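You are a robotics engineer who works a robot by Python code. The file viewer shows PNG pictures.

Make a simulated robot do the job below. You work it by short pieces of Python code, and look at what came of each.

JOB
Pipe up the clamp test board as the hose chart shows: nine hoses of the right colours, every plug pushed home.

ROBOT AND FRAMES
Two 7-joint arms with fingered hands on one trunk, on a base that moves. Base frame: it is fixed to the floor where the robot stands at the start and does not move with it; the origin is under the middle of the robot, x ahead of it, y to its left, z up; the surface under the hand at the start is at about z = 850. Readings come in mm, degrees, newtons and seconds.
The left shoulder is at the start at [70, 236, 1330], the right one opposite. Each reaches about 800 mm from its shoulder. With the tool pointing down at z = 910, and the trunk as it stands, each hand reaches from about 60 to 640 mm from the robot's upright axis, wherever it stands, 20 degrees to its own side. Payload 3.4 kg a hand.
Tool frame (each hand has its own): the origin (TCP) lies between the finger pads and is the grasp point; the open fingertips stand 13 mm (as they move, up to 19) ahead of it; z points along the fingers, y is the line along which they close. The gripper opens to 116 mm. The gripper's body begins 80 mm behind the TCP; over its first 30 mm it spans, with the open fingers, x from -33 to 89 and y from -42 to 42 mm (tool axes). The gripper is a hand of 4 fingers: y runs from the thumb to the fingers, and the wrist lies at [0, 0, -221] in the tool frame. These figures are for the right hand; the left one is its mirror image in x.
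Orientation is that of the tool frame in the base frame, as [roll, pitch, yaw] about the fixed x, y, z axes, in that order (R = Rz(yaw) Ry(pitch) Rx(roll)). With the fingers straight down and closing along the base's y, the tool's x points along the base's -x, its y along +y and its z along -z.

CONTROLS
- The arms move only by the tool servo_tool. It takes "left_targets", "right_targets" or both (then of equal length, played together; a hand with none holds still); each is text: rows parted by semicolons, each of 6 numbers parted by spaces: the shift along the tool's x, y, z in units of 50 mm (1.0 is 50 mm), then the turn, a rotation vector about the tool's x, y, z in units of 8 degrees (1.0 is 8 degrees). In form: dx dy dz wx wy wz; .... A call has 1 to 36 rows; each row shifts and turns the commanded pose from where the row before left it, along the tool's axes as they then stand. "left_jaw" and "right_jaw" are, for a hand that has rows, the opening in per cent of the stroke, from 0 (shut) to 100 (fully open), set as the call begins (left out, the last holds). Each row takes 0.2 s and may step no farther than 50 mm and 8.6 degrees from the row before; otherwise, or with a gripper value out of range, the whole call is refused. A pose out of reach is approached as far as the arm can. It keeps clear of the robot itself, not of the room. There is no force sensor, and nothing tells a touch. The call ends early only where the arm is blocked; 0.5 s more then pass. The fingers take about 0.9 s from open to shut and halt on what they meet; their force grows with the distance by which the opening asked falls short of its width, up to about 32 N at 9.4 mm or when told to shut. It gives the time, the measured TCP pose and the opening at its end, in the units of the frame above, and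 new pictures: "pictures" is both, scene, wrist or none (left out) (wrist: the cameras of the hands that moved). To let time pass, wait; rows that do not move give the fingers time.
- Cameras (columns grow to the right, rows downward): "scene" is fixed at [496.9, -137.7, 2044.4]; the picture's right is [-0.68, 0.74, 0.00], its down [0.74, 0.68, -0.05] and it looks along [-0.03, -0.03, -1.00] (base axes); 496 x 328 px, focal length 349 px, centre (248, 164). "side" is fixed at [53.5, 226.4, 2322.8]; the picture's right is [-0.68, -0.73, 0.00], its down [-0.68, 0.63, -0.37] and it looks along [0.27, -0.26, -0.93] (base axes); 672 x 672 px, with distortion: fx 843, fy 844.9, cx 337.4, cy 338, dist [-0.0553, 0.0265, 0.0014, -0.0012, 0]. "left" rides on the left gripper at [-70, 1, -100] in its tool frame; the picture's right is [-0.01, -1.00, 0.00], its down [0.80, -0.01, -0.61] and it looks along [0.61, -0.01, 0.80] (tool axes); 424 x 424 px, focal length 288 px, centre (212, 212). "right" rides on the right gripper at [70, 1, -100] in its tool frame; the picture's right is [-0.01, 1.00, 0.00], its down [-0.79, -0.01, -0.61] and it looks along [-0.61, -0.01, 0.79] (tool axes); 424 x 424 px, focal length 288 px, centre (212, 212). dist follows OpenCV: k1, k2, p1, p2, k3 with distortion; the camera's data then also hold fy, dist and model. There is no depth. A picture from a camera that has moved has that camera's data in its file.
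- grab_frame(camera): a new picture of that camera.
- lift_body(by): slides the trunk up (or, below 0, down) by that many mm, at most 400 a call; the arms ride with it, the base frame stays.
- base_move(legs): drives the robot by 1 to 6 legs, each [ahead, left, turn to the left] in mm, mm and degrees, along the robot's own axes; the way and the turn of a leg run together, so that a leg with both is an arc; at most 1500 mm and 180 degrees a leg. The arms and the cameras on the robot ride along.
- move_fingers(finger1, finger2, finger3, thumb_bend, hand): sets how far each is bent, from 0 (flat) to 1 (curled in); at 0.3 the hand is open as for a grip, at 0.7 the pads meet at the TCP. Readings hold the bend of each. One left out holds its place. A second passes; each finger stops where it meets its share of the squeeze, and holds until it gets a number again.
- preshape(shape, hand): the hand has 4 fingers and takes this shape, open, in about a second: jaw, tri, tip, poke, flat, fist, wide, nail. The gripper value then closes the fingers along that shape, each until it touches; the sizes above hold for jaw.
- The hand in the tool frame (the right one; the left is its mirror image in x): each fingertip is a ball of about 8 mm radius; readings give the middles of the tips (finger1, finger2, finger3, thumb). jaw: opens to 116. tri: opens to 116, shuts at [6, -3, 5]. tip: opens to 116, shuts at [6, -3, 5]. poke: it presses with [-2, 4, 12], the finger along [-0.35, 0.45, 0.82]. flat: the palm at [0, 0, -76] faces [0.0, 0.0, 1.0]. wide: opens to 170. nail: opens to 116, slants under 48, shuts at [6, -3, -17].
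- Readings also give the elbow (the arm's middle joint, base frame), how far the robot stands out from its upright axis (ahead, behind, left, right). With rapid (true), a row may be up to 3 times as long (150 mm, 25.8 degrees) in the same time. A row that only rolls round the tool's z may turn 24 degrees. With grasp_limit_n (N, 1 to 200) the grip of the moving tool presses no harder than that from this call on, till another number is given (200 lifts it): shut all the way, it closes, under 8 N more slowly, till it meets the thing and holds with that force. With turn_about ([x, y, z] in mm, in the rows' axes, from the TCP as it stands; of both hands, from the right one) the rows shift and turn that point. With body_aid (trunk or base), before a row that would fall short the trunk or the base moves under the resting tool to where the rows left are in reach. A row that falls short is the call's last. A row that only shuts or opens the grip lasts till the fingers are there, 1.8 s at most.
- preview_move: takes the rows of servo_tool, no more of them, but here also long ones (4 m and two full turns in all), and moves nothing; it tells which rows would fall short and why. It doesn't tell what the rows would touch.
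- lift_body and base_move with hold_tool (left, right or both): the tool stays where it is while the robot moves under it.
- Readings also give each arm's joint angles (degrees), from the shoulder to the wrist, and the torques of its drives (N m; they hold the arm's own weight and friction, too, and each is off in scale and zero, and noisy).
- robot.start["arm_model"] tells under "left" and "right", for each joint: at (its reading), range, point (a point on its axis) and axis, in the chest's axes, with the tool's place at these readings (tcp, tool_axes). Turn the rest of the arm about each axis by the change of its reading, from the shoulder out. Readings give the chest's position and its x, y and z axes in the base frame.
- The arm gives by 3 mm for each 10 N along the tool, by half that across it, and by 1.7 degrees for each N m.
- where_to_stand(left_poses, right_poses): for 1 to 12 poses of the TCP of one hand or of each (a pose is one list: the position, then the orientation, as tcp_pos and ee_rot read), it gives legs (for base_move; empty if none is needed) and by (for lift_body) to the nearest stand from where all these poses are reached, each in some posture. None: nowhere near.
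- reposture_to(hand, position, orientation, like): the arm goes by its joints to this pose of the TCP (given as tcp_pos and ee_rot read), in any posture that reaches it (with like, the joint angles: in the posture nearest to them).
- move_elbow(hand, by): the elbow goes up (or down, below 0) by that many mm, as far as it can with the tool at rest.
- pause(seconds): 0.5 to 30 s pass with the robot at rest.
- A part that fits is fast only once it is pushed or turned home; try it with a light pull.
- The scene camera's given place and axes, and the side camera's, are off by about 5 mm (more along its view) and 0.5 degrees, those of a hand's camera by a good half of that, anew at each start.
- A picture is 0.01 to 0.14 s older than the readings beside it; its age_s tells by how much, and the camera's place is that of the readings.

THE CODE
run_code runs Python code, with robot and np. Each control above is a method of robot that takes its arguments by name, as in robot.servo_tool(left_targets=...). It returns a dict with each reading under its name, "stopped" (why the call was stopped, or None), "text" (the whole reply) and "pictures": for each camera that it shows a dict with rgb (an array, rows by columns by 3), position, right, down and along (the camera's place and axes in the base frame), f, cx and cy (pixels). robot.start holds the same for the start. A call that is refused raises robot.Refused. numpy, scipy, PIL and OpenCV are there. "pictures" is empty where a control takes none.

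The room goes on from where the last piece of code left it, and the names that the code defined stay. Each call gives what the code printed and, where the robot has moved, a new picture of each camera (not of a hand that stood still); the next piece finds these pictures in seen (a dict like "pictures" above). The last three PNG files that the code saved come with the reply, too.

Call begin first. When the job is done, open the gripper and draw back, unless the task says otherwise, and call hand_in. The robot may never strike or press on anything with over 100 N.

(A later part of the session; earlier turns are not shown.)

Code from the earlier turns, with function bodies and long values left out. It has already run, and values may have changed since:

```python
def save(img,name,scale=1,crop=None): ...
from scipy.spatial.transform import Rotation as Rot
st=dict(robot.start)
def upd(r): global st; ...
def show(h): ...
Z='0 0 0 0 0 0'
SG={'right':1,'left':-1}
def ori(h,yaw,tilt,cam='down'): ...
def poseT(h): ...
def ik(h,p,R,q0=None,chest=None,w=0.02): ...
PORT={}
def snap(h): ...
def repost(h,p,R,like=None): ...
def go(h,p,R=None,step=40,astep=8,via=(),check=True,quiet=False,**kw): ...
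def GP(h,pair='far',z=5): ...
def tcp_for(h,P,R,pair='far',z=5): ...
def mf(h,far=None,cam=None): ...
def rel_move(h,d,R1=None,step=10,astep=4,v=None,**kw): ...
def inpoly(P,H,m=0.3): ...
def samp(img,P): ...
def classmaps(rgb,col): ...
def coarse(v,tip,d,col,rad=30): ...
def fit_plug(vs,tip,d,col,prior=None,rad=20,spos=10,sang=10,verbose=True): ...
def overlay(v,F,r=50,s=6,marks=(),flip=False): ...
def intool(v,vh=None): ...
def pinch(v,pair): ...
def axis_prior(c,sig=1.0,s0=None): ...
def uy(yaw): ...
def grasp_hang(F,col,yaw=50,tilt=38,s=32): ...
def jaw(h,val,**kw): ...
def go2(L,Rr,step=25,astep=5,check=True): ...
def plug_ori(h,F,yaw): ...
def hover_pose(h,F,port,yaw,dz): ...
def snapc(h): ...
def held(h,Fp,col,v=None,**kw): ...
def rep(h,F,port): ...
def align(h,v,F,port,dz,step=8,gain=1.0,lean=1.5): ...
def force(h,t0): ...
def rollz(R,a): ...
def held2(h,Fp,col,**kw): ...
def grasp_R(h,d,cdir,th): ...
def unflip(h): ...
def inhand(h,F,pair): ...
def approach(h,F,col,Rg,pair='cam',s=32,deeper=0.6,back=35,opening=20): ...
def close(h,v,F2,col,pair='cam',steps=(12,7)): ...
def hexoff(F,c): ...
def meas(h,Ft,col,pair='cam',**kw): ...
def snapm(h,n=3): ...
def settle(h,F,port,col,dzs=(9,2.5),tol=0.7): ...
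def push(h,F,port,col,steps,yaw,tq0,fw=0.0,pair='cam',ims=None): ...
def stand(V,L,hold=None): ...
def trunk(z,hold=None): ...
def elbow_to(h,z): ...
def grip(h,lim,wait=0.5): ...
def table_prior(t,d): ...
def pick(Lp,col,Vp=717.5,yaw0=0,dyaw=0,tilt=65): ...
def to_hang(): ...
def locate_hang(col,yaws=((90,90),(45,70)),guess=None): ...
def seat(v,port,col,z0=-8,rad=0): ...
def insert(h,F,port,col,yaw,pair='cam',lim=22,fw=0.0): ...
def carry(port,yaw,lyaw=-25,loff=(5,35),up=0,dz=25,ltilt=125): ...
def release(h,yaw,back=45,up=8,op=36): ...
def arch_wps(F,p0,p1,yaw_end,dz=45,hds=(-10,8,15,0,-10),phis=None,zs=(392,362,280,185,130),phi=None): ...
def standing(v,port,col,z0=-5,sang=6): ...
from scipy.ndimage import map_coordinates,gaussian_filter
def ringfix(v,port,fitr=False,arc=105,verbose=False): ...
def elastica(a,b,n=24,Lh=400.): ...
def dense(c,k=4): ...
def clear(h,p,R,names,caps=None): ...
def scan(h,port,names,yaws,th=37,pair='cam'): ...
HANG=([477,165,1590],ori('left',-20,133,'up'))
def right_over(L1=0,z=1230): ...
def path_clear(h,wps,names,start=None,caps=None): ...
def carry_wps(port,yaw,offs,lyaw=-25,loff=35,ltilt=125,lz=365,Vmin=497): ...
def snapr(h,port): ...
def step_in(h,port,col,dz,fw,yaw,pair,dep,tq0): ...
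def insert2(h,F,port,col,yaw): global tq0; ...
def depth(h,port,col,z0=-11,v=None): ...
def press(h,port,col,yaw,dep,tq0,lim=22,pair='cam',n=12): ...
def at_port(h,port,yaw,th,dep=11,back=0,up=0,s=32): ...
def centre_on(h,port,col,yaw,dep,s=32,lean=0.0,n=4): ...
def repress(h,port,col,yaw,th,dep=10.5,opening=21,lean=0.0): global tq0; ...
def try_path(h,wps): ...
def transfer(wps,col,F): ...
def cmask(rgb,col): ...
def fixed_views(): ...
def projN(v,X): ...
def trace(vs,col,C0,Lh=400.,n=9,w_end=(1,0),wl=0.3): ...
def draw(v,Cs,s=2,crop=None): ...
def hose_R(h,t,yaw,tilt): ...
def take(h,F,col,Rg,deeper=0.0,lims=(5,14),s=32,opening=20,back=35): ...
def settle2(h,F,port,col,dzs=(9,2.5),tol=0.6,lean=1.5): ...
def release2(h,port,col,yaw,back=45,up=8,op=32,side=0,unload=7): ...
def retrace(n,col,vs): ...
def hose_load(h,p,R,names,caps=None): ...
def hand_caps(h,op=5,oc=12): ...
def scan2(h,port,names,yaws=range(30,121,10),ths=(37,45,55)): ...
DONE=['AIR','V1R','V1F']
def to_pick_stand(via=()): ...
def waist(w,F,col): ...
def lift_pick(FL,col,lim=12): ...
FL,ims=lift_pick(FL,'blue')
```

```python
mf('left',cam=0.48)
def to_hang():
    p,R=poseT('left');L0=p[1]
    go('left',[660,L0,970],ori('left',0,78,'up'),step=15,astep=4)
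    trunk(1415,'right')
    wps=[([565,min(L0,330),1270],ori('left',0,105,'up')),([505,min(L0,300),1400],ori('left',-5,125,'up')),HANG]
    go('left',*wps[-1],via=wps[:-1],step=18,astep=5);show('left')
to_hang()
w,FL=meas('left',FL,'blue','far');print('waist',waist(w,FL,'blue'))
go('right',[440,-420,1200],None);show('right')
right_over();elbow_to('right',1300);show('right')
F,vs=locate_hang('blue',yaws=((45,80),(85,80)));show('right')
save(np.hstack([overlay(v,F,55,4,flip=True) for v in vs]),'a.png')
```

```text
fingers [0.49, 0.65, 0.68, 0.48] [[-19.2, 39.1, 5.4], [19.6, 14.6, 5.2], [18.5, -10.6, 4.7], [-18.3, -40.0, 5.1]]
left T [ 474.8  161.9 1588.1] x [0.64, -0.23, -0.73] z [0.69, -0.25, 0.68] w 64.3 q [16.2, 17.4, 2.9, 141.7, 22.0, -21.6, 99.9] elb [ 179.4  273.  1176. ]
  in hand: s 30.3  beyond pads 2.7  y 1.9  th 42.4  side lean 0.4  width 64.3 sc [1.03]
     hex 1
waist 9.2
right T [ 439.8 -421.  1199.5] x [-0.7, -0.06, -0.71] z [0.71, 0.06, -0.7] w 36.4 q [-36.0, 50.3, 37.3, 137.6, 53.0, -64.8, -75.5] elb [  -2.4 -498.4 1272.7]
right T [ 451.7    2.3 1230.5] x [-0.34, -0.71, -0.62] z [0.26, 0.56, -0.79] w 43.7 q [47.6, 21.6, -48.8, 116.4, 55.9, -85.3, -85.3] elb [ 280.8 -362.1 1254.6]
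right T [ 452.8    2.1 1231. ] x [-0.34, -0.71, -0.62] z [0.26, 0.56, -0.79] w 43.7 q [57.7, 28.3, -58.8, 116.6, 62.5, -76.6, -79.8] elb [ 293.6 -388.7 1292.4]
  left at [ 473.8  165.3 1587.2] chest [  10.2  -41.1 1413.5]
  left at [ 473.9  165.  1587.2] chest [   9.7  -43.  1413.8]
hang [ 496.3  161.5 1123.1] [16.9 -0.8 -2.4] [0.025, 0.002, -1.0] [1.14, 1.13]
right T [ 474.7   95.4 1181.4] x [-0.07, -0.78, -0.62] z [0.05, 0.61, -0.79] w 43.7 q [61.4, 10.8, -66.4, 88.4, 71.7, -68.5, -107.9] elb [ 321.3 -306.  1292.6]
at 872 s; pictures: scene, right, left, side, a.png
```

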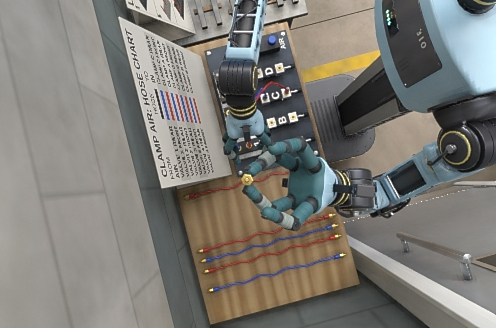

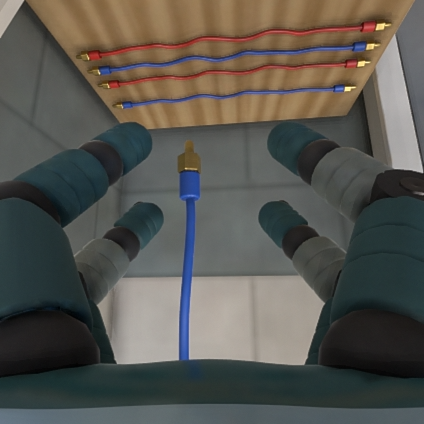

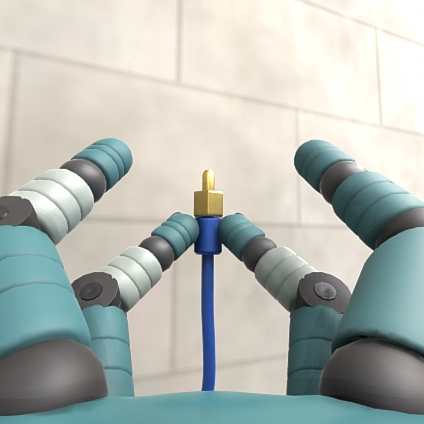

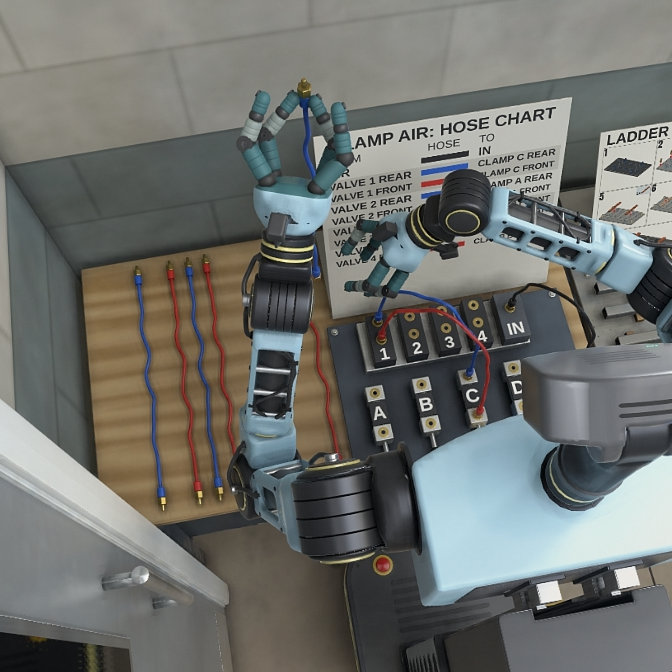

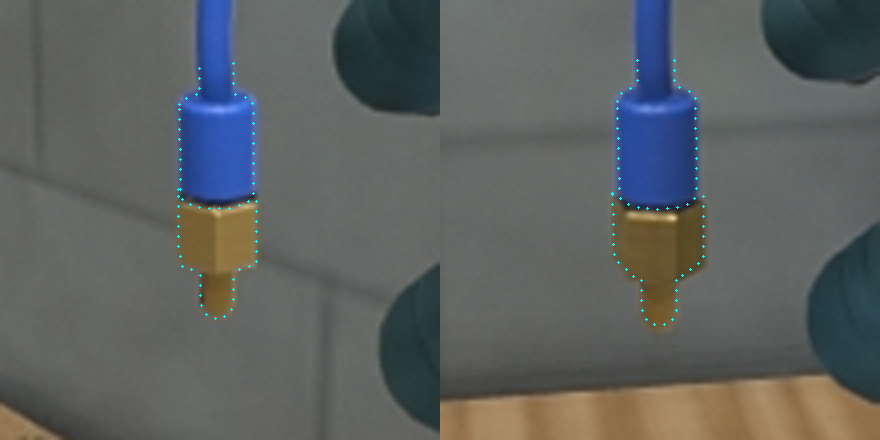

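```python
FR,ims=take('right',F,'blue',grasp_R('right',F['d'],-uy(75),45))
save(np.hstack(ims),'a.png');show('right')
w,FL=meas('left',FL,'blue','far');print('waist',waist(w,FL,'blue'))
Lw,Rw=carry_wps('V2R',78,[(0,0,205),(5,-12,120),(5,-8,60),(3,0,25)],loff=25,Vmin=500,lz=372)
print(path_clear('right',Rw,DONE));try_path('right',Rw);try_path('left',Lw)
```

```text
offset along -0.8 toward cam 4.0 y -0.9 [1.12]
  offset along -0.4 toward cam -1.8 y 0.4 [1.15]
  offset along -0.5 toward cam -2.0 y 0.4 [1.15]
  offset along 0.8 toward cam 2.1 y -0.6 [1.15]
  in hand: s 32.5  beyond pads -3.1  y -0.6  th 43.7  side lean -0.0  width 22.3 sc [1.14]
     hex -28
  grip 5 [0.67, 0.7, 0.71, 0.65] [[18.5, 12.0, 4.5], [-19.6, 7.1, 3.9], [-19.0, -5.4, 4.9], [18.9, -13.0, 4.6]]
  in hand: s 32.1  beyond pads -3.5  y -0.6  th 44.4  side lean 0.7  width 7.4 sc [1.13]
     hex -29
  grip 14 [0.68, 0.71, 0.72, 0.66] [[18.5, 11.4, 4.2], [-19.2, 7.9, 3.7], [-19.0, -3.9, 3.9], [18.6, -11.7, 4.0]]
  in hand: s 32.3  beyond pads -4.3  y -1.0  th 43.6  side lean -0.4  width 6.9 sc [1.13]
     hex -30
right T [ 495.9  170.2 1174. ] x [-0.17, -0.68, -0.71] z [0.2, 0.68, -0.7] w 6.9 q [59.5, -0.7, -68.7, 77.8, 59.0, -56.5, -97.9] elb [ 315.4 -250.5 1282.1]
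  in hand: s 30.3  beyond pads 3.6  y 1.6  th 45.6  side lean 0.0  width 64.3 sc [1.07]
     hex -7
waist 9.1
[(61, 0, 1082, 'V1R', 1.0), (5, 2, 1086, 'V1R', 1.0), (-5, 8, 1075, 'V1R', 0.67), (3, 8, 1041, 'V1F', 0.67)]
   qmin [  40.    2.  -68.   74.   61.  -61. -136.] qmax [  59.   27.  -61.   97.   76.  -44. -100.] err 0.0 elbow L -264 z 1219..1282 end [  40.   20.  -66.   74.   76.  -44. -136.]
    every row is in reach
   qmin [ -7.  -0. -21. 121.   3. -28.  93.] qmax [ 20.  16.   0. 141.  20.  13.  99.] err 0.0 elbow L 266 z 1140..1170 end [ -7.   8. -21. 121.   3.  13.  93.]
    left hand would fall short: row 8, 9, 10 (row 8: the arm would meet the other arm; short by 19.0 mm and 0.0 degrees; the last pose is in reach with the trunk moved by -100.0 mm; with body_aid the robo
at 881 s; pictures: scene, right, side, a.png
```

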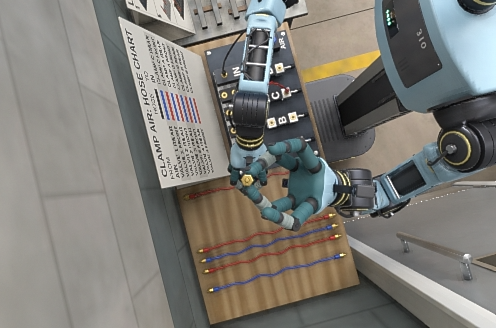

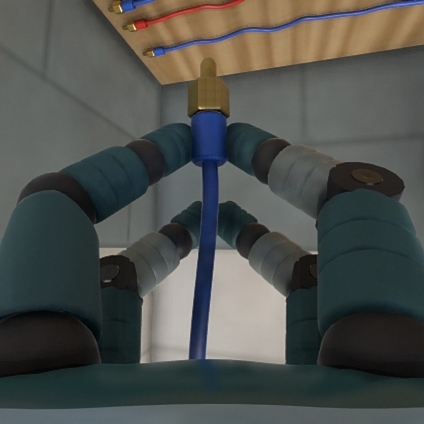

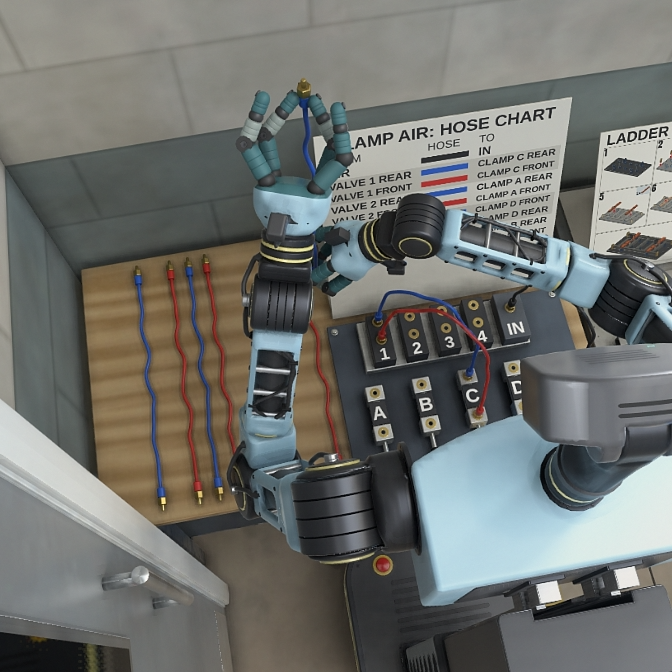

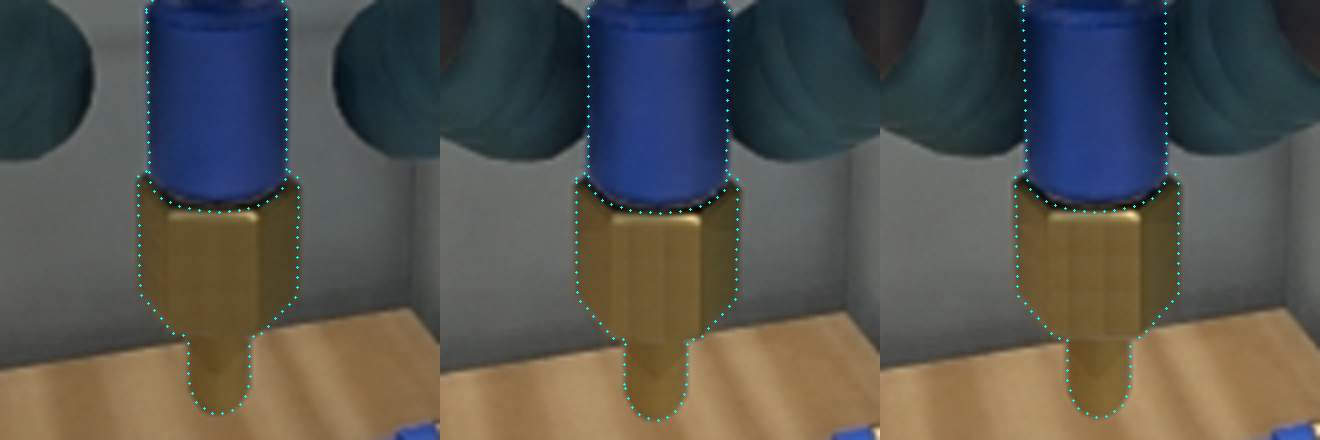

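```python
def centre_free(h,Ft,col,s=32,deeper=0.0,n=8,tol=0.8):
    "centre the open camera pair on a hanging plug, working in the tool frame only"
    gp=GP(h,'cam',4.3)
    for i in range(n):
        es=[]
        for k in range(2):
            w=snap(h);Ft=fit_plug([intool(w)],Ft['tip'],Ft['d'],col,rad=8,spos=6,sang=1.5);es.append(Ft['tip']-s*Ft['d']-gp)
            if k==0: upd(robot.pause(seconds=0.5))
        d=Ft['d'];c=np.array([d[2]*SG[h],0,-d[0]*SG[h]]);e=np.mean(es,0)-deeper*c
        print('  along %.1f toward cam %.1f y %.1f  swing %.1f'%(e@d,e@c,e[1],np.linalg.norm(es[0]-es[1])),Ft['sc'])
        if np.linalg.norm(es[0]-es[1])>1.2: upd(robot.pause(seconds=3));continue
        if abs(e@c)<tol and abs(e[1])<1.3 and abs(e@d)<1.5: return w,Ft
        rel_move(h,w['R']@e*0.7,step=3);Ft['tip']=Ft['tip']-e*0.7
    raise RuntimeError('not centred')
def close_on(h,Ft,col,lims=(5,14)):
    ims=[]
    for lim in lims:
        grip(h,lim,0.5 if lim<8 else 0);w,Ft=meas(h,Ft,col,sang=2);print('     waist',waist(w,Ft,col));ims.append(overlay(intool(w),Ft,55,4,flip=True))
        if abs(Ft['beyond'])>4.5: break
    return Ft,ims
def take(h,F,col,Rg,s=32,opening=22,back=35,deeper=0.0):
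    d=F['d'];c=Rg[:,0]*SG[h];c=c-d*(c@d);c/=np.linalg.norm(c);pg=F['tip']-s*d-Rg@GP(h,'cam',4.5)
    go(h,pg+back*c,Rg,step=20,astep=6,**{h+'_jaw':opening},grasp_limit_n=200)
    v=snap(h);F=fit_plug([v],F['tip'],d,col,rad=8,spos=2,sang=2);pg=F['tip']-s*d-Rg@GP(h,'cam',4.5)
    rel_move(h,pg+2*c-v['p'],Rg,v=v,step=7);v=snap(h)
    w,Ft=centre_free(h,dict(tip=v['R'].T@(F['tip']-v['p']),d=v['R'].T@F['d']),col,s,deeper)
    ims=[overlay(intool(w),Ft,55,4,flip=True)];Ft,i2=close_on(h,Ft,col);return Ft,ims+i2
upd(robot.servo_tool(right_targets=Z,right_jaw=23,grasp_limit_n=200));upd(robot.pause(seconds=3))
w,FR=centre_free('right',FR,'blue');FR,ims=close_on('right',FR,'blue');save(np.hstack(ims),'a.png')
```

```text
along 0.6 toward cam 1.9 y 0.5  swing 0.9 [1.15]
  along -0.0 toward cam -0.2 y -0.5  swing 0.1 [1.16]
  grip 5 [0.66, 0.7, 0.72, 0.67] [[19.0, 15.6, 3.3], [-18.5, 7.1, 3.9], [-19.0, -4.6, 3.9], [19.3, -10.6, 4.7]]
  in hand: s 31.7  beyond pads 0.4  y 1.2  th 46.5  side lean -0.5  width 5.9 sc [1.22]
     hex -26
     waist 12.4
  grip 14 [0.66, 0.71, 0.72, 0.68] [[18.7, 13.9, 3.6], [-18.5, 7.1, 3.9], [-18.9, -4.6, 4.2], [18.8, -9.0, 3.8]]
  in hand: s 32.1  beyond pads 0.2  y 1.2  th 46.6  side lean -0.7  width 5.4 sc [1.22]
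     hex -24
     waist 11.6
at 890 s; pictures: scene, side, a.png
```

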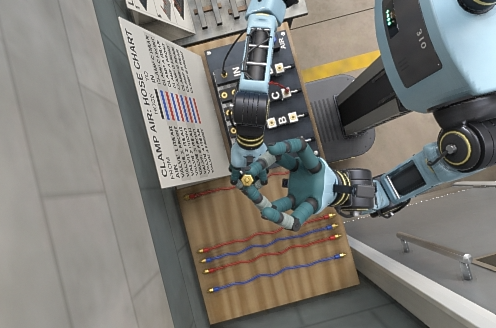

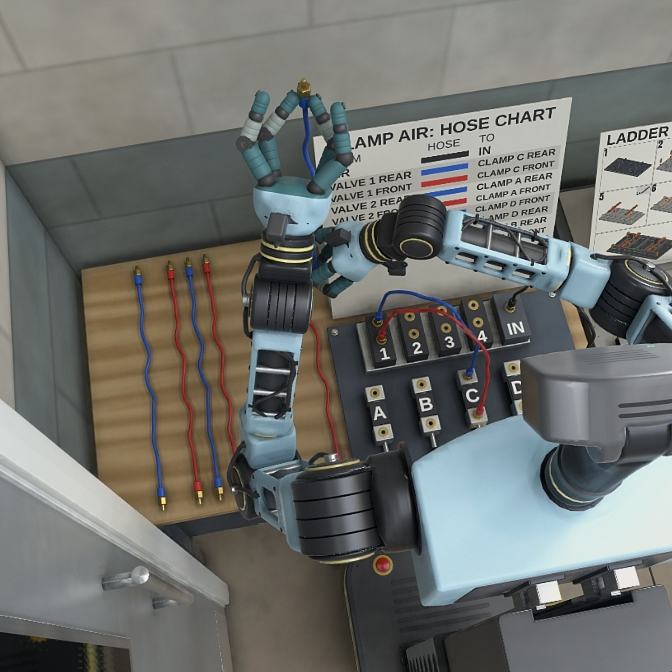

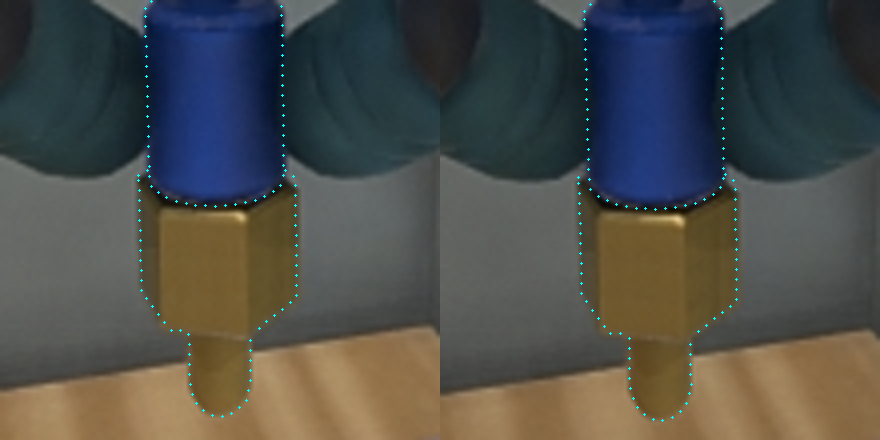

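```python
def path_load(h,wps,names,start=None,caps=None):
    p,R=poseT(h) if start is None else start;res=[]
    for p1,R1 in wps:
        p1=np.array(p1,float);R1=R if R1 is None else R1;rv=Rot.from_matrix(R.T@R1).as_rotvec();n=int(max(2,np.linalg.norm(p1-p)/10));o=[]
        for i in range(1,n+1): o.append(hose_load(h,p+(p1-p)*i/n,R@Rot.from_rotvec(rv*i/n).as_matrix(),names,caps))
        w=max((x[0] for x in o),key=lambda x:x[0]);res.append('F %.1f %s cap%d z%d | gap %.0f chart %.0f'%(w+(min(x[1] for x in o),min(x[2] for x in o))));p,R=p1,R1
    return res
Lw,Rw=carry_wps('V2R',80,[(10,-15,205),(20,-20,120),(20,-15,55),(5,0,22)],loff=25,Vmin=500,lz=372)
for r in path_load('right',Rw,DONE): print(r)
go2(Lw,Rw,step=18);show('left');show('right')
v,FR=held('right',FR,'blue');rep('right',FR,'V2R');inhand('right',FR,'cam')
w,FL=meas('left',FL,'blue','far');print('waist',waist(w,FL,'blue'))
vl=snap('left');print('length left',452-np.linalg.norm(vl['p']+vl['R']@GP('left','far',4)-(PORT['V2R']-[0,0,12])))
```

```text
F 0.0  cap0 z0 | gap 67 chart 99
F 0.0  cap0 z0 | gap 24 chart 65
F 0.0  cap0 z0 | gap 14 chart 46
F 0.0  cap0 z0 | gap 16 chart 45
left T [ 505.5   18.8 1353.7] x [0.52, -0.24, -0.82] z [0.74, -0.34, 0.58] w 64.3 q [-6.6, 7.1, -22.1, 120.8, 3.8, 13.3, 90.3] elb [  72.9  213.6 1141.5]
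right T [499.1  -7.2 982. ] x [-0.13, -0.68, -0.73] z [0.12, 0.71, -0.69] w 5.1 q [37.8, 21.7, -63.5, 73.9, 80.6, -44.5, -143.5] elb [ 247.3 -360.9 1215.6]
  tip-port [-2.8 -7.8 23.2] lean [-1.  -0.2] tool [42.2  1.9 25.8] th 46.9 w 5.1
  in hand: s 32.2  beyond pads 0.1  y 1.9  th 46.9  side lean 0.6  width 5.1 sc [1.19]
  in hand: s 30.2  beyond pads 5.0  y 1.9  th 55.2  side lean 0.4  width 64.3 sc [1.06]
     hex 0
waist 8.3
length left 8.185740454220934
at 896 s; pictures: scene, right, left, side
```

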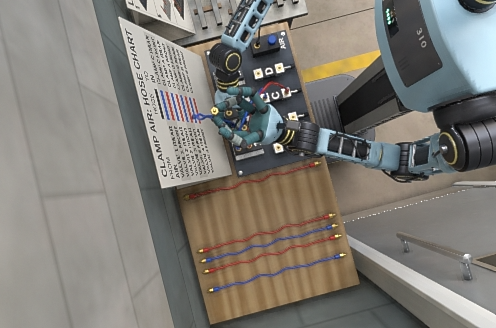

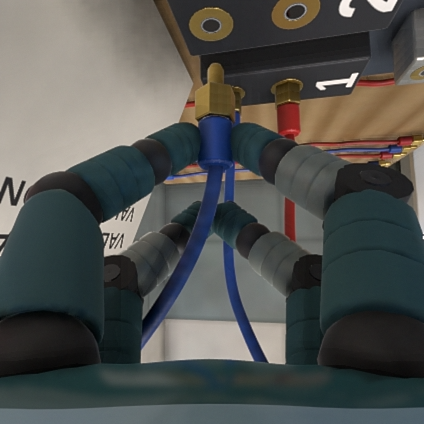

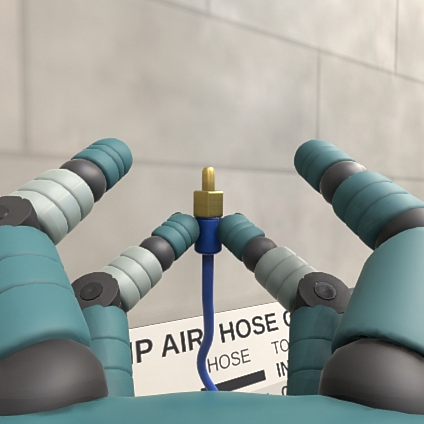

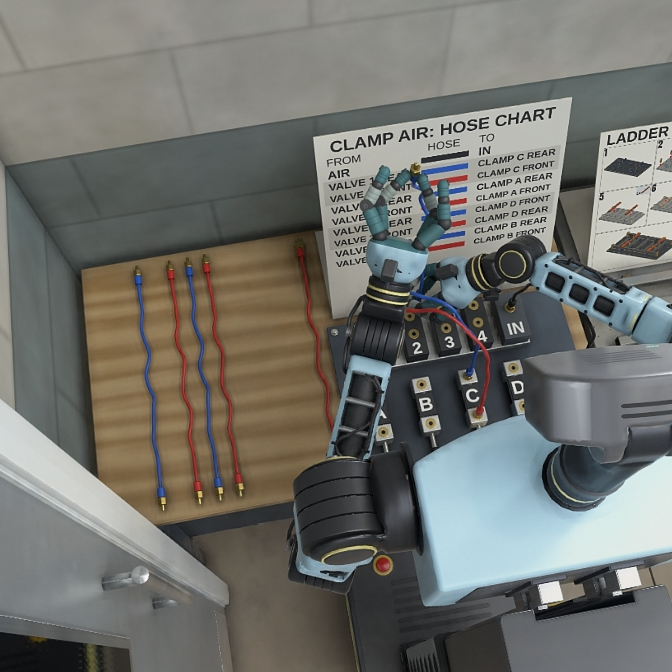

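```python
def press(h,port,col,yaw,dep,tq0,lim=22,pair='cam',n=12):
    upd(robot.servo_tool(**{h+'_targets':Z},grasp_limit_n=lim));ims=[];still=0;prev_=dep
    for i in range(n):
        dep,o,f,im=step_in(h,port,col,2.5,0,yaw,pair,dep,tq0);ims.append(im)
        still=still+1 if (dep>9.5 and dep-prev_<0.35) else 0;prev_=dep
        if (still>=2 and dep>11.1) or (still>=1 and dep>11.2 and f[2]>14) or (still>=3 and f[2]>18) or abs(o)>6 or np.linalg.norm(f)>29: break
    return dep,ims
dep,ims=insert2('right',FR,'V2R','blue',80)
w,FL=meas('left',FL,'blue','far');print('waist',waist(w,FL,'blue'))
save(np.hstack(ims),'a.png')
```

```text
ring None [1.2]  tip-port [0.7 1.  8. ] lean [-1.1 -0.2] tool [42.1  1.8 25.8] th 46.9 w 5.1
  ring None [1.2]  tip-port [ 0.1 -1.6  4.6] lean [-0.9  2.8] tool [42.   1.9 23.2] th 44.0 w 5.1
  ring [-0.3 -0.4] [1.14]  tip-port [0.8 0.6 1. ] lean [ 0.  -2.7] tool [42.1  1.9 25.7] th 46.7 w 5.1
  ring [-0.1 -0.7] [1.19]  tip-port [ 0.1 -0.1  3.7] lean [0.1 2.8] tool [42.1  1.8 22.9] th 43.7 w 5.1
  in hand: s 30.0  beyond pads -3.6  y 1.8  th 43.7  side lean 0.9  width 5.1 sc [1.19]
  depth -0.3 F [-2.1 -1.9  0.7] gap 22.9   in hand: s 31.8  beyond pads -0.3  y 1.4  th 46.5  side lean -0.1  width 5.1 sc []
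  depth 3.1 F [-0.4 -1.8  3.2] gap 22.9   in hand: s 31.3  beyond pads -0.5  y 1.7  th 46.6  side lean 0.3  width 5.1 sc []
  depth 3.6 F [-0.3 -2.   5.6] gap 22.9   in hand: s 31.5  beyond pads 0.3  y 1.7  th 46.7  side lean -0.1  width 5.4 sc []
  depth 5.1 F [ 1.2 -0.7  5.5] gap 22.9 NORING  in hand: s 30.9  beyond pads -0.7  y 1.6  th 47.1  side lean -0.2  width 5.5 sc []
  depth 6.1 F [ 0.2 -2.2  9.9] gap 22.9   in hand: s 30.2  beyond pads -1.5  y 1.6  th 46.6  side lean -0.4  width 5.5 sc []
  depth 7.2 F [ 1.2 -2.  12.2] gap 21.5   in hand: s 29.3  beyond pads -2.3  y 1.6  th 46.4  side lean -0.2  width 5.5 sc []
  depth 11.4 F [ 0.9 -1.4 10.8] gap 21.5   in hand: s 30.4  beyond pads -0.3  y 1.7  th 46.8  side lean -0.2  width 5.5 sc []
  depth 11.1 F [ 2.6 -0.9 15.6] gap 21.5   in hand: s 29.3  beyond pads -1.3  y 1.8  th 46.6  side lean 0.1  width 5.7 sc []
  depth 10.9 F [ 2.1 -2.2 17.2] gap 21.0   in hand: s 28.8  beyond pads -2.4  y 1.9  th 46.5  side lean 0.3  width 5.8 sc []
  depth 10.6 F [ 2.8 -2.7 21.6] gap 21.9   in hand: s 28.1  beyond pads -0.9  y 2.1  th 46.3  side lean 0.5  width 5.9 sc []
  in hand: s 30.2  beyond pads 5.3  y 1.8  th 55.7  side lean 0.2  width 64.3 sc [1.07]
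     hex 1
waist 8.4
at 909 s; pictures: scene, right, side, a.png
```

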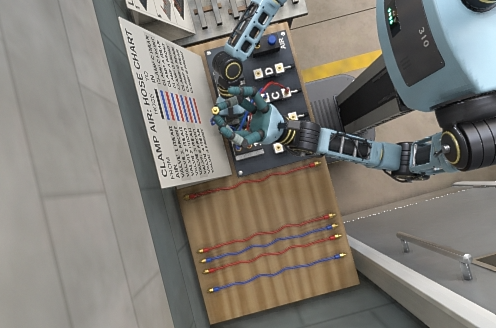

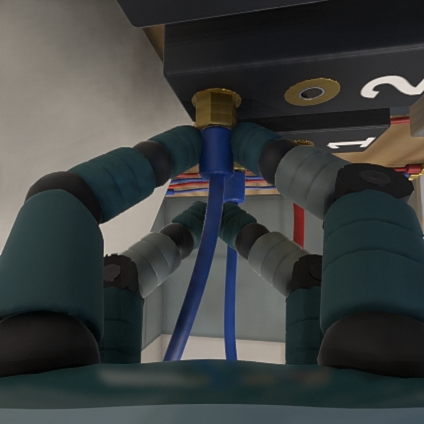

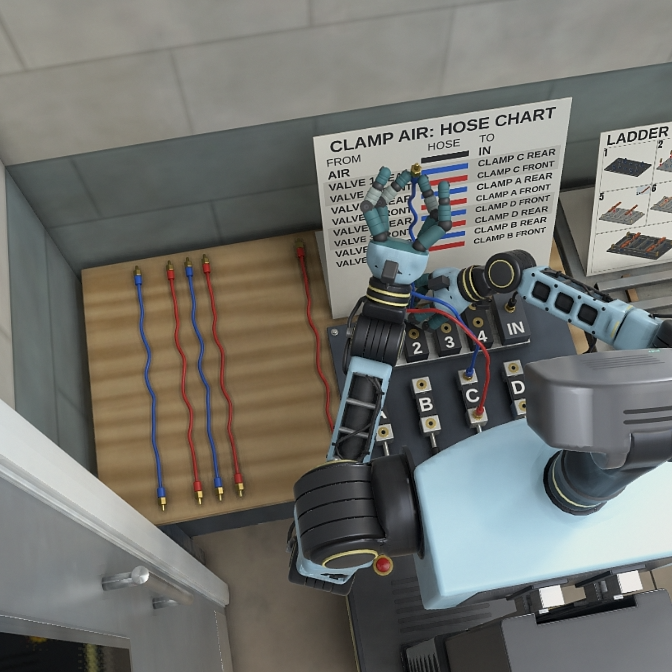

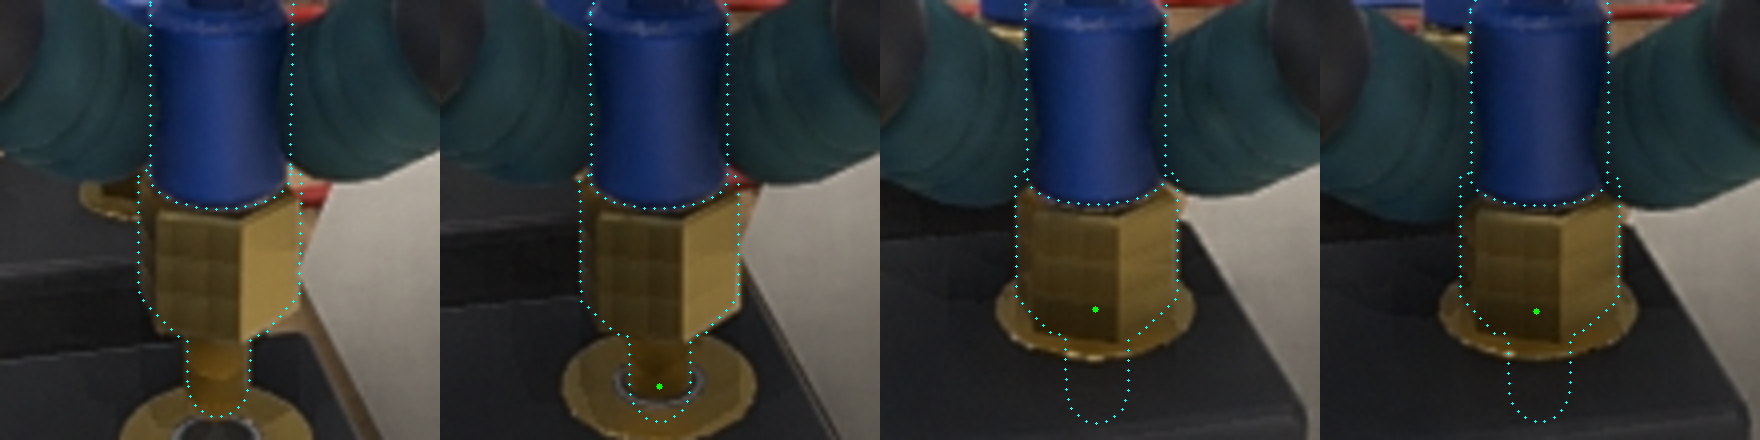

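```python
im=release2('right','V2R','blue',80,back=55,up=12,unload=9,op=28)
d,w,Fs=depth('right','V2R','blue');print(d);save(np.hstack([im,overlay(w,Fs,44,5,flip=True)]),'a.png')
def hose_at(port,z):
    vl=snap('left');A=PORT[port]+[0,0,30];B=vl['p']+vl['R']@GP('left','far',4);return A+(B-A)*(z-A[2])/(B[2]-A[2])
Hp=hose_at('V2R',1185);Rc=ori('right',70,72);p,R=poseT('right');print(Hp)
wps=[(p+[12,-8,130],ori('right',78,50)),(Hp-55*Rc[:,2],Rc)]
for r in path_load('right',wps,DONE,caps=hand_caps('right',20,20)): print(r)
try_path('right',wps+[(Hp+18*Rc[:,2],Rc)])
go('right',*wps[-1],via=wps[:-1],step=20,astep=6);jaw('right',50);show('right')
v=snap('right');save(draw(v,[np.array([hose_at('V2R',z) for z in range(1100,1300,20)])],2),'b.png')
```

```text
released, depth 10.9
  (no ring)
11.38982128931184
[ 511.1    3.  1185. ]
F 0.2 AIR cap16 z985 | gap -15 chart 46
F 0.0  cap0 z0 | gap 19 chart 84
   qmin [  30.   28.  -60.   76.   83.  -51. -150.] qmax [  39.   42.  -45.  110.   91.  -34. -129.] err 0.0 elbow L -386 z 1212..1243 end [  35.   29.  -52.   99.   83.  -34. -129.]
    every row is in reach
  jaw 50 57.4 [0.51, 0.5, 0.5, 0.5] [[18.6, 36.2, 4.2], [-19.7, 36.7, 3.4], [-18.7, -37.1, 5.2], [18.1, -37.2, 5.0]]
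right T [ 497.6  -47.2 1201.7] x [-0.11, -0.29, -0.95] z [0.32, 0.9, -0.31] w 57.4 q [31.0, 42.8, -46.2, 109.8, 92.2, -35.0, -132.3] elb [ 201.5 -449.3 1241.3]
at 918 s; pictures: scene, right, side, a.png, b.png
```

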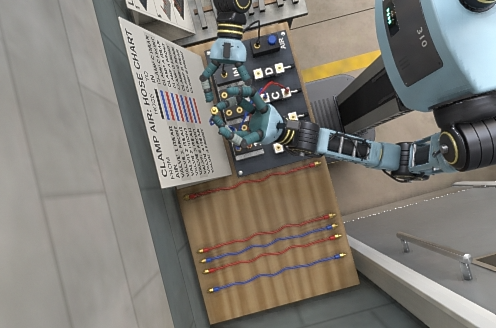

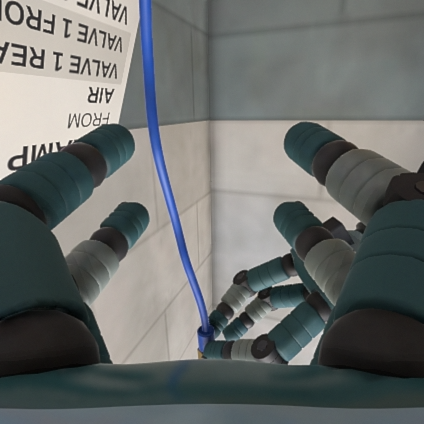

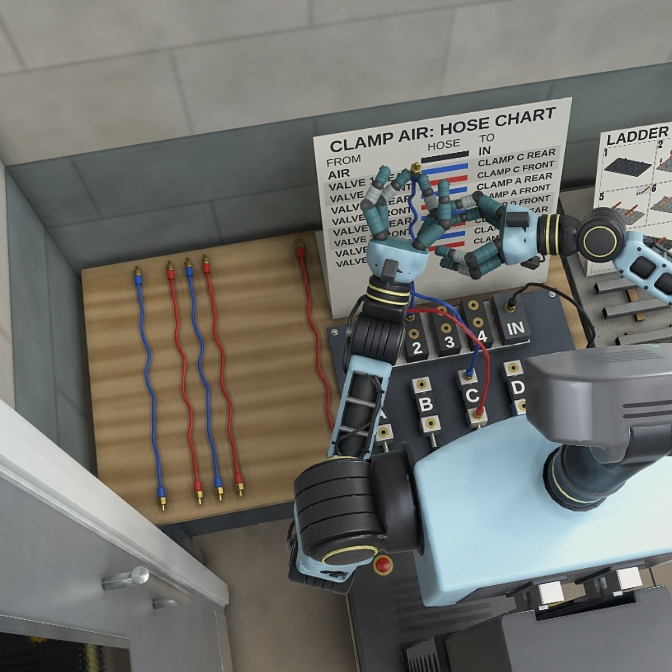

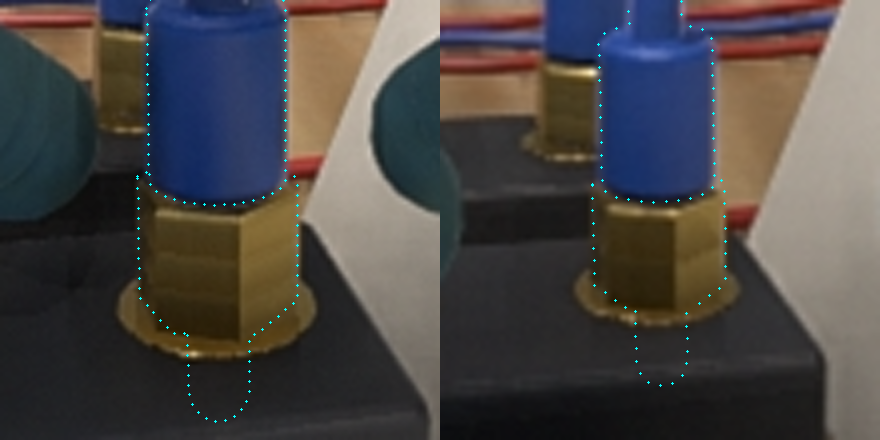

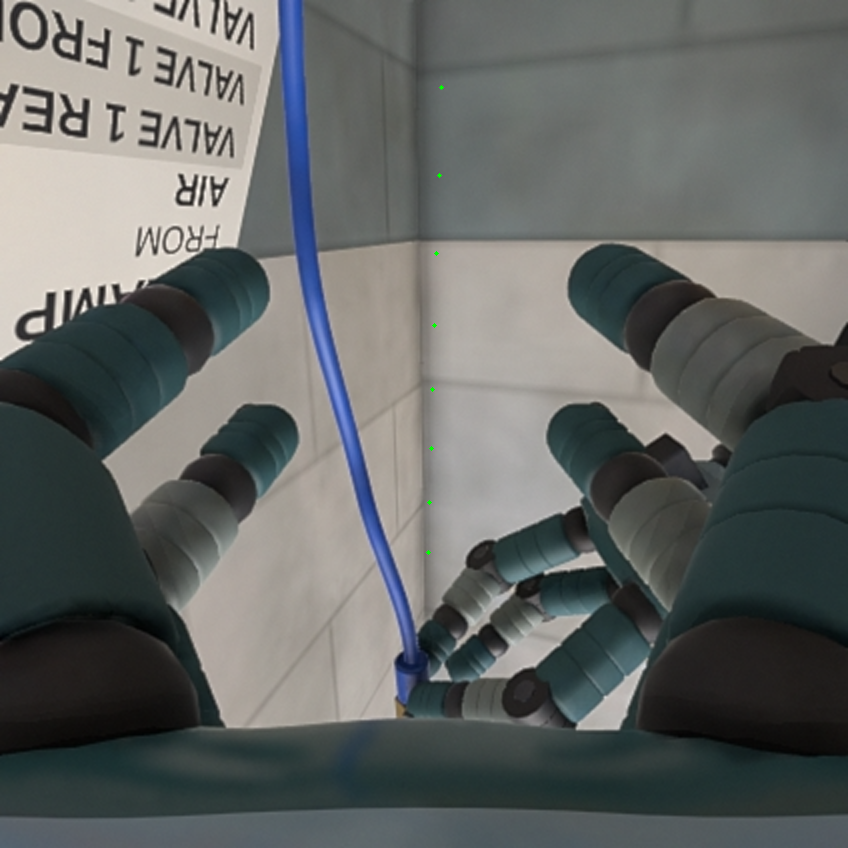

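```python
def hose_in_tool(h,col,rows=range(120,260,8),near=212):
    "rough place of a hose that runs up the picture, from its column and width"
    v=intool(snap(h));f=v['rgb'].astype(float);r,g,b=f[...,0],f[...,1],f[...,2];m=((b-g) if col=='blue' else (r-g))/(f.sum(2)+20);o=[]
    for y in rows:
        k=m[y]>(0.10 if col=='blue' else 0.12);e=np.flatnonzero(np.diff(np.r_[0,k,0]));runs=[(a,c) for a,c in zip(e[::2],e[1::2]) if c-a>=6]
        if runs: a,c=max(runs,key=lambda x:x[1]-x[0]-0.02*abs((x[0]+x[1])/2-near));o.append((y+.5,(a+c)/2,c-a))
    o=np.array(o);sl=np.gradient(o[:,1],o[:,0]);dep=6.3*v['f']/(o[:,2]/np.sqrt(1+sl**2))
    X=np.array([v['position']+d*(v['along']+(u-v['cx'])/v['f']*v['right']+(y-v['cy'])/v['f']*v['down']) for (y,u,_),d in zip(o,dep)])
    k=np.argsort(abs(X[:,0]))[:7];return np.median(X[k],0),X
c,X=hose_in_tool('right','blue');print(c);print(X[::3])
p,R=poseT('right');rel_move('right',R@[0,c[1],10],step=12)
c,X=hose_in_tool('right','blue');print(c)
rel_move('right',R@[0,c[1],c[2]+22],step=12);c,X=hose_in_tool('right','blue');print(c)
save(snap('right')['rgb'],'a.png',2)
```

```text
[-13.  -34.4  69.9]
[[  5.7 -34.   64.3]
 [-13.  -35.7  73. ]
 [-37.4 -36.6  85.6]
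 [-51.2 -32.4  74.9]
 [-64.1 -27.2  63. ]
 [-94.6 -25.4  70.2]]
[-12.3   0.9  63. ]
[ -2.4  -0.8 -18.9]
at 922 s; pictures: scene, right, side, a.png
```

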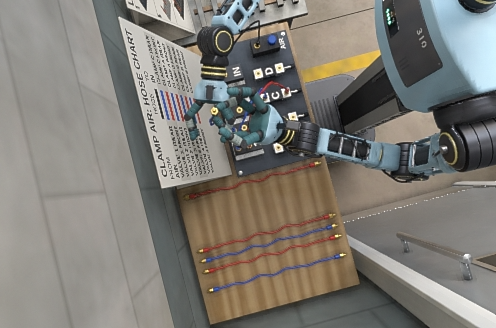

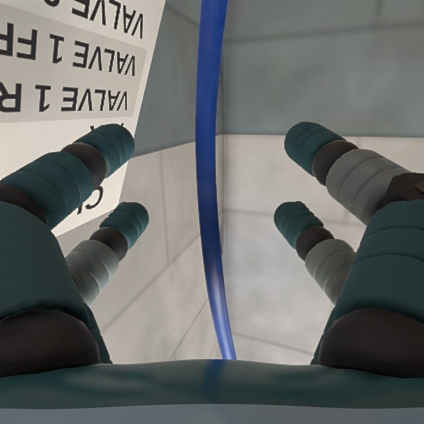

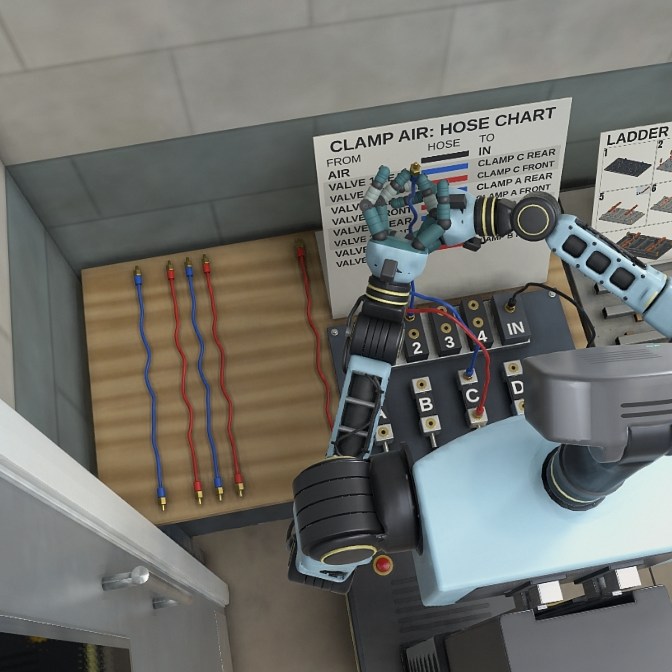

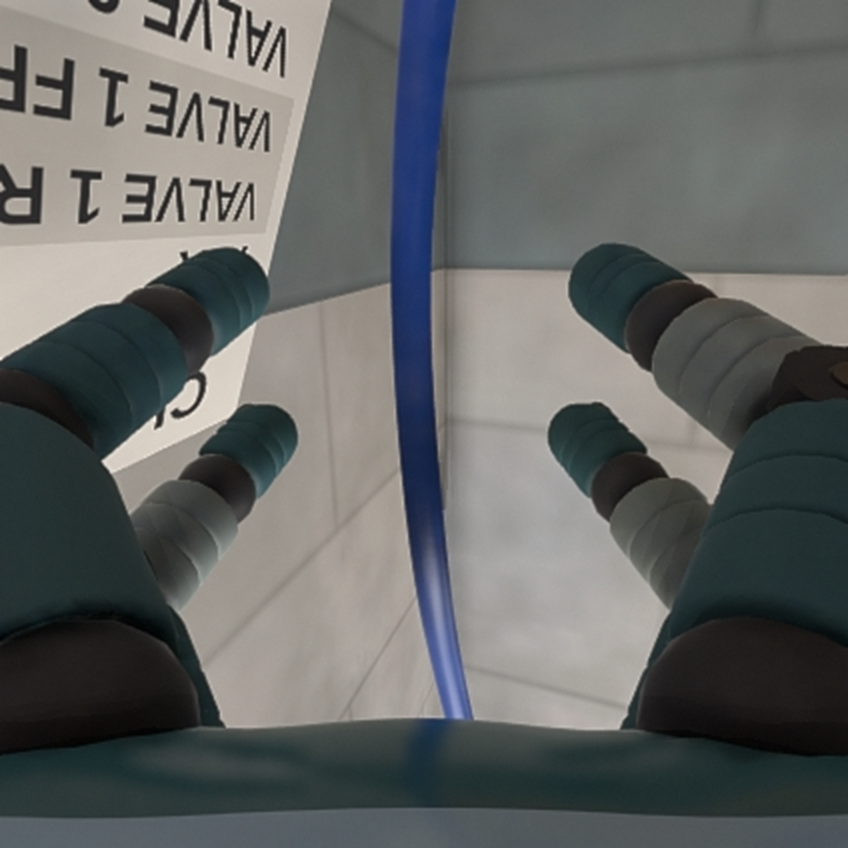

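```python
grip('right',10,0)
stand(-50,-100,'both');show('left');show('right')
w,FL=meas('left',FL,'blue','far');print('waist',waist(w,FL,'blue'))
def cage_pose(h,port,phi,x,z,a,yaw,tilt=65):
    "cage at x out and z up from the plug's top, hose a degrees from upright"
    u=uy(phi);t=-(np.sin(np.radians(a))*u+np.array([0,0,np.cos(np.radians(a))]));R=hose_R(h,t,yaw,tilt)
    return PORT[port]+[0,0,30]+x*u+[0,0,z]+14*R[:,2],R
def left_top(port,phi,x,z,yaw,tilt):
    R=ori('left',yaw,tilt,'up');return tcp_for('left',PORT[port]+[0,0,30]+x*uy(phi)+[0,0,z],R,'far',4),R
Rw=[cage_pose('right','V2R',145,20,240,15,65,72),cage_pose('right','V2R',145,70,225,45,60,70)]
Lw=[left_top('V2R',145,75,378,-27,122),left_top('V2R',145,185,305,-33,112)]
try_path('right',Rw+[cage_pose('right','V2R',145,125,185,100,58,62)]);try_path('left',Lw)
for r in path_load('right',Rw+[cage_pose('right','V2R',145,125,185,100,58,62)],DONE): print(r)
```

```text
grip 10 [0.7, 0.69, 0.73, 0.7] [[19.1, 7.9, 4.7], [-18.6, 9.8, 4.0], [-18.9, -0.7, 3.5], [17.7, -2.7, 3.9]]
stand [ -49.  -100.8 1414.4]
left T [ 507.6   17.7 1354.8] x [0.52, -0.24, -0.82] z [0.74, -0.34, 0.58] w 64.3 q [3.4, 14.8, -16.2, 111.5, 6.6, 15.6, 100.8] elb [  60.2  200.1 1146.4]
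right T [ 559.6   25.5 1171.8] x [-0.11, -0.29, -0.95] z [0.32, 0.9, -0.31] w 0.0 q [48.8, 6.1, -50.6, 61.0, 94.4, -38.0, -149.8] elb [ 235.  -345.9 1243.7]
  in hand: s 30.1  beyond pads 5.6  y 1.8  th 57.5  side lean 0.3  width 64.3 sc [1.05]
     hex 1
waist 8.2
   qmin [  26.    8.  -64.   66.    5.  -44. -172.] qmax [  45.   16.  -43.  100.  100.  -25. -154.] err 0.0 elbow L -352 z 1174..1235 end [  26.    8.  -64.  100.    5.  -44. -166.]
    right hand would fall short: row 3, 4 (row 3: joint 7 at its end (1 is at the shoulder); short by 3.0 mm and 1.0 degrees; another posture of the arm reaches the last pose; with body_aid the robot look
   qmin [-47.  16. -16. 114.   7.  15. 101.] qmax [  0.  39.   6. 132.  11.  33. 111.] err 0.0 elbow L 311 z 1150..1251 end [-47.  39.   6. 132.  11.  33. 111.]
    every row is in reach
F 0.0  cap0 z0 | gap 42 chart 70
F 0.0  cap0 z0 | gap 40 chart 136
F 0.0  cap0 z0 | gap 44 chart 172
at 928 s; pictures: scene, right, side
```

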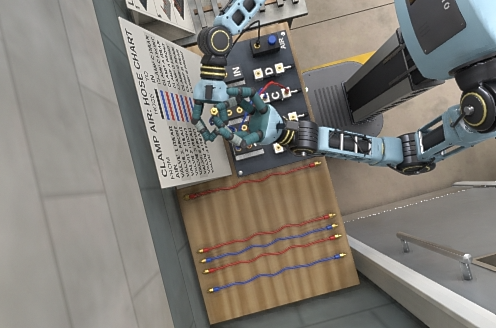

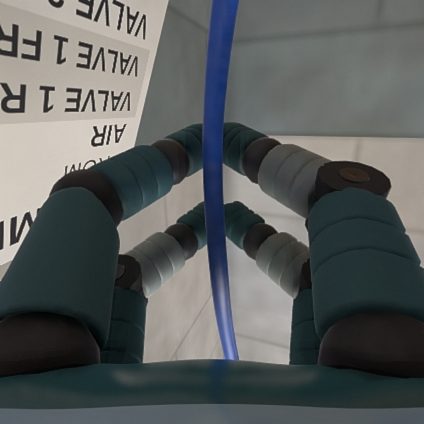

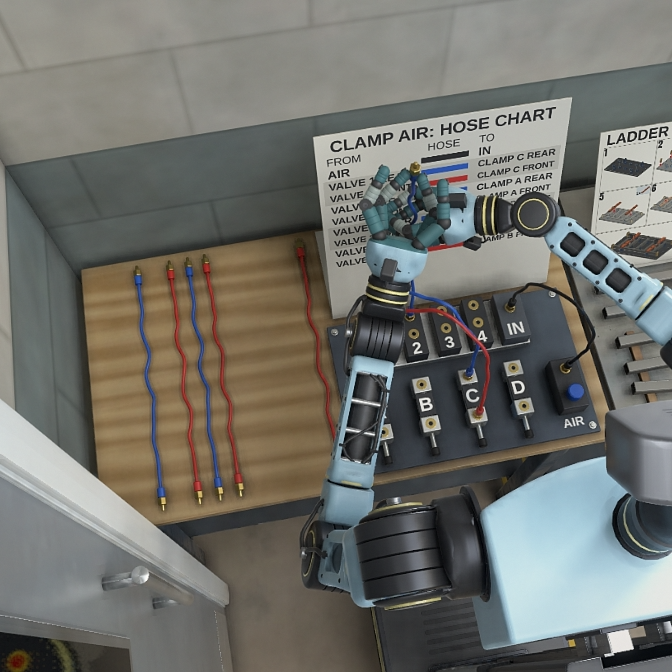

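```python
for yw,tl in ((60,55),(70,58),(75,50),(50,55)):
    print(yw,tl);Rw=[cage_pose('right','V2R',145,20,240,15,68,64),cage_pose('right','V2R',145,70,225,42,yw,tl),cage_pose('right','V2R',145,125,185,90,yw,tl)];try_path('right',Rw)
```

```text
60 55
   qmin [  31.    8.  -70.   65.   20.  -50. -172.] qmax [  46.   15.  -42.   99.  102.  -36. -155.] err 0.0 elbow L -353 z 1192..1236 end [  38.   10.  -70.   99.   20.  -50. -157.]
    right hand would fall short: row 3, 4 (row 3: joint 7 at its end (1 is at the shoulder); short by 8.0 mm and 2.0 degrees; another posture of the arm reaches the last pose; with body_aid the robot look
70 58
   qmin [  31.    8.  -69.   65.   19.  -47. -172.] qmax [  46.   15.  -42.   99.  102.  -36. -155.] err 0.0 elbow L -353 z 1192..1236 end [  37.   11.  -69.   99.   19.  -47. -156.]
    right hand would fall short: row 3, 4 (row 3: joint 7 at its end (1 is at the shoulder); short by 8.0 mm and 2.0 degrees; another posture of the arm reaches the last pose; with body_aid the robot look
75 50
   qmin [  31.    8.  -75.   65.   28.  -55. -172.] qmax [  47.   13.  -42.   97.  102.  -36. -152.] err 0.0 elbow L -353 z 1192..1238 end [  47.    9.  -75.   97.   28.  -55. -152.]
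    right hand would fall short: row 3, 4, 7 (row 3: joint 7 at its end (1 is at the shoulder); short by 8.0 mm and 2.0 degrees; another posture of the arm reaches the last pose; with body_aid the robot l
50 55
   qmin [  30.    8.  -68.   65.   20.  -50. -172.] qmax [  46.   16.  -42.   99.  102.  -31. -155.] err 0.0 elbow L -353 z 1191..1236 end [  36.    9.  -68.   99.   20.  -50. -159.]
    right hand would fall short: row 3, 4 (row 3: joint 7 at its end (1 is at the shoulder); short by 8.0 mm and 2.0 degrees; another posture of the arm reaches the last pose; with body_aid the robot look
at 928 s; pictures: scene, side
```

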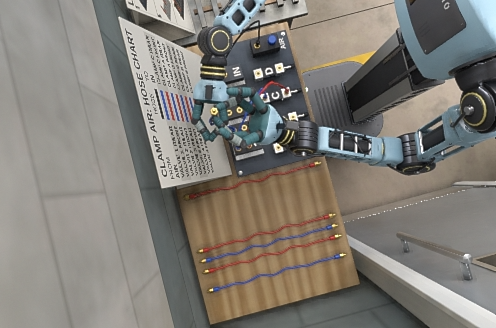

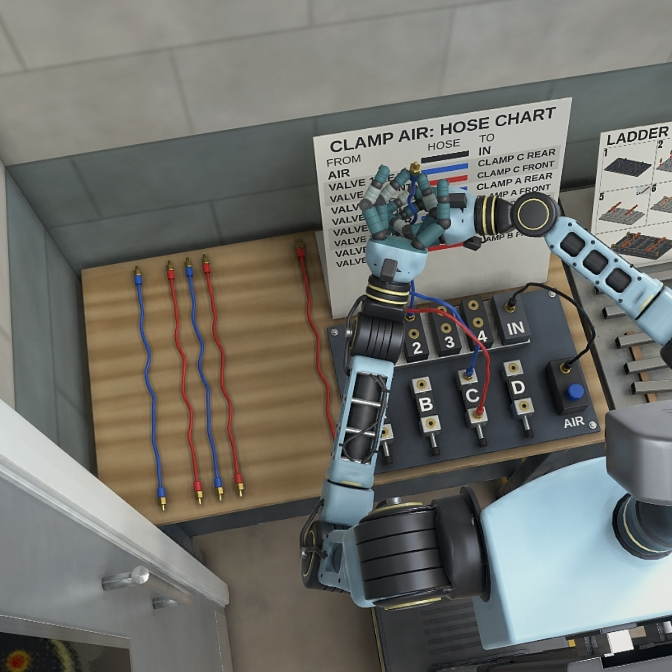

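```python
elbow_to('right',1320);show('right')
Rw=[cage_pose('right','V2R',145,20,240,15,68,64),cage_pose('right','V2R',145,70,225,42,60,60),cage_pose('right','V2R',145,125,185,90,60,60)];try_path('right',Rw)
```

```text
right T [ 559.7   25.7 1171.8] x [-0.11, -0.29, -0.95] z [0.32, 0.9, -0.31] w 0.0 q [70.0, 13.7, -90.5, 61.2, 151.3, -20.7, -171.8] elb [ 272.3 -376.2 1318.4]
   qmin [  36.   12.  -85.   65.   16.  -44. -172.] qmax [  65.   19.  -53.  100.  147.  -21. -154.] err 0.3 elbow L -369 z 1200..1303 end [  36.   12.  -70.  100.   16.  -44. -154.]
    right hand would fall short: row 3, 4 (row 3: joint 7 at its end (1 is at the shoulder); short by 8.0 mm and 2.0 degrees; another posture of the arm reaches the last pose; with body_aid the robot look
at 929 s; pictures: scene, side
```

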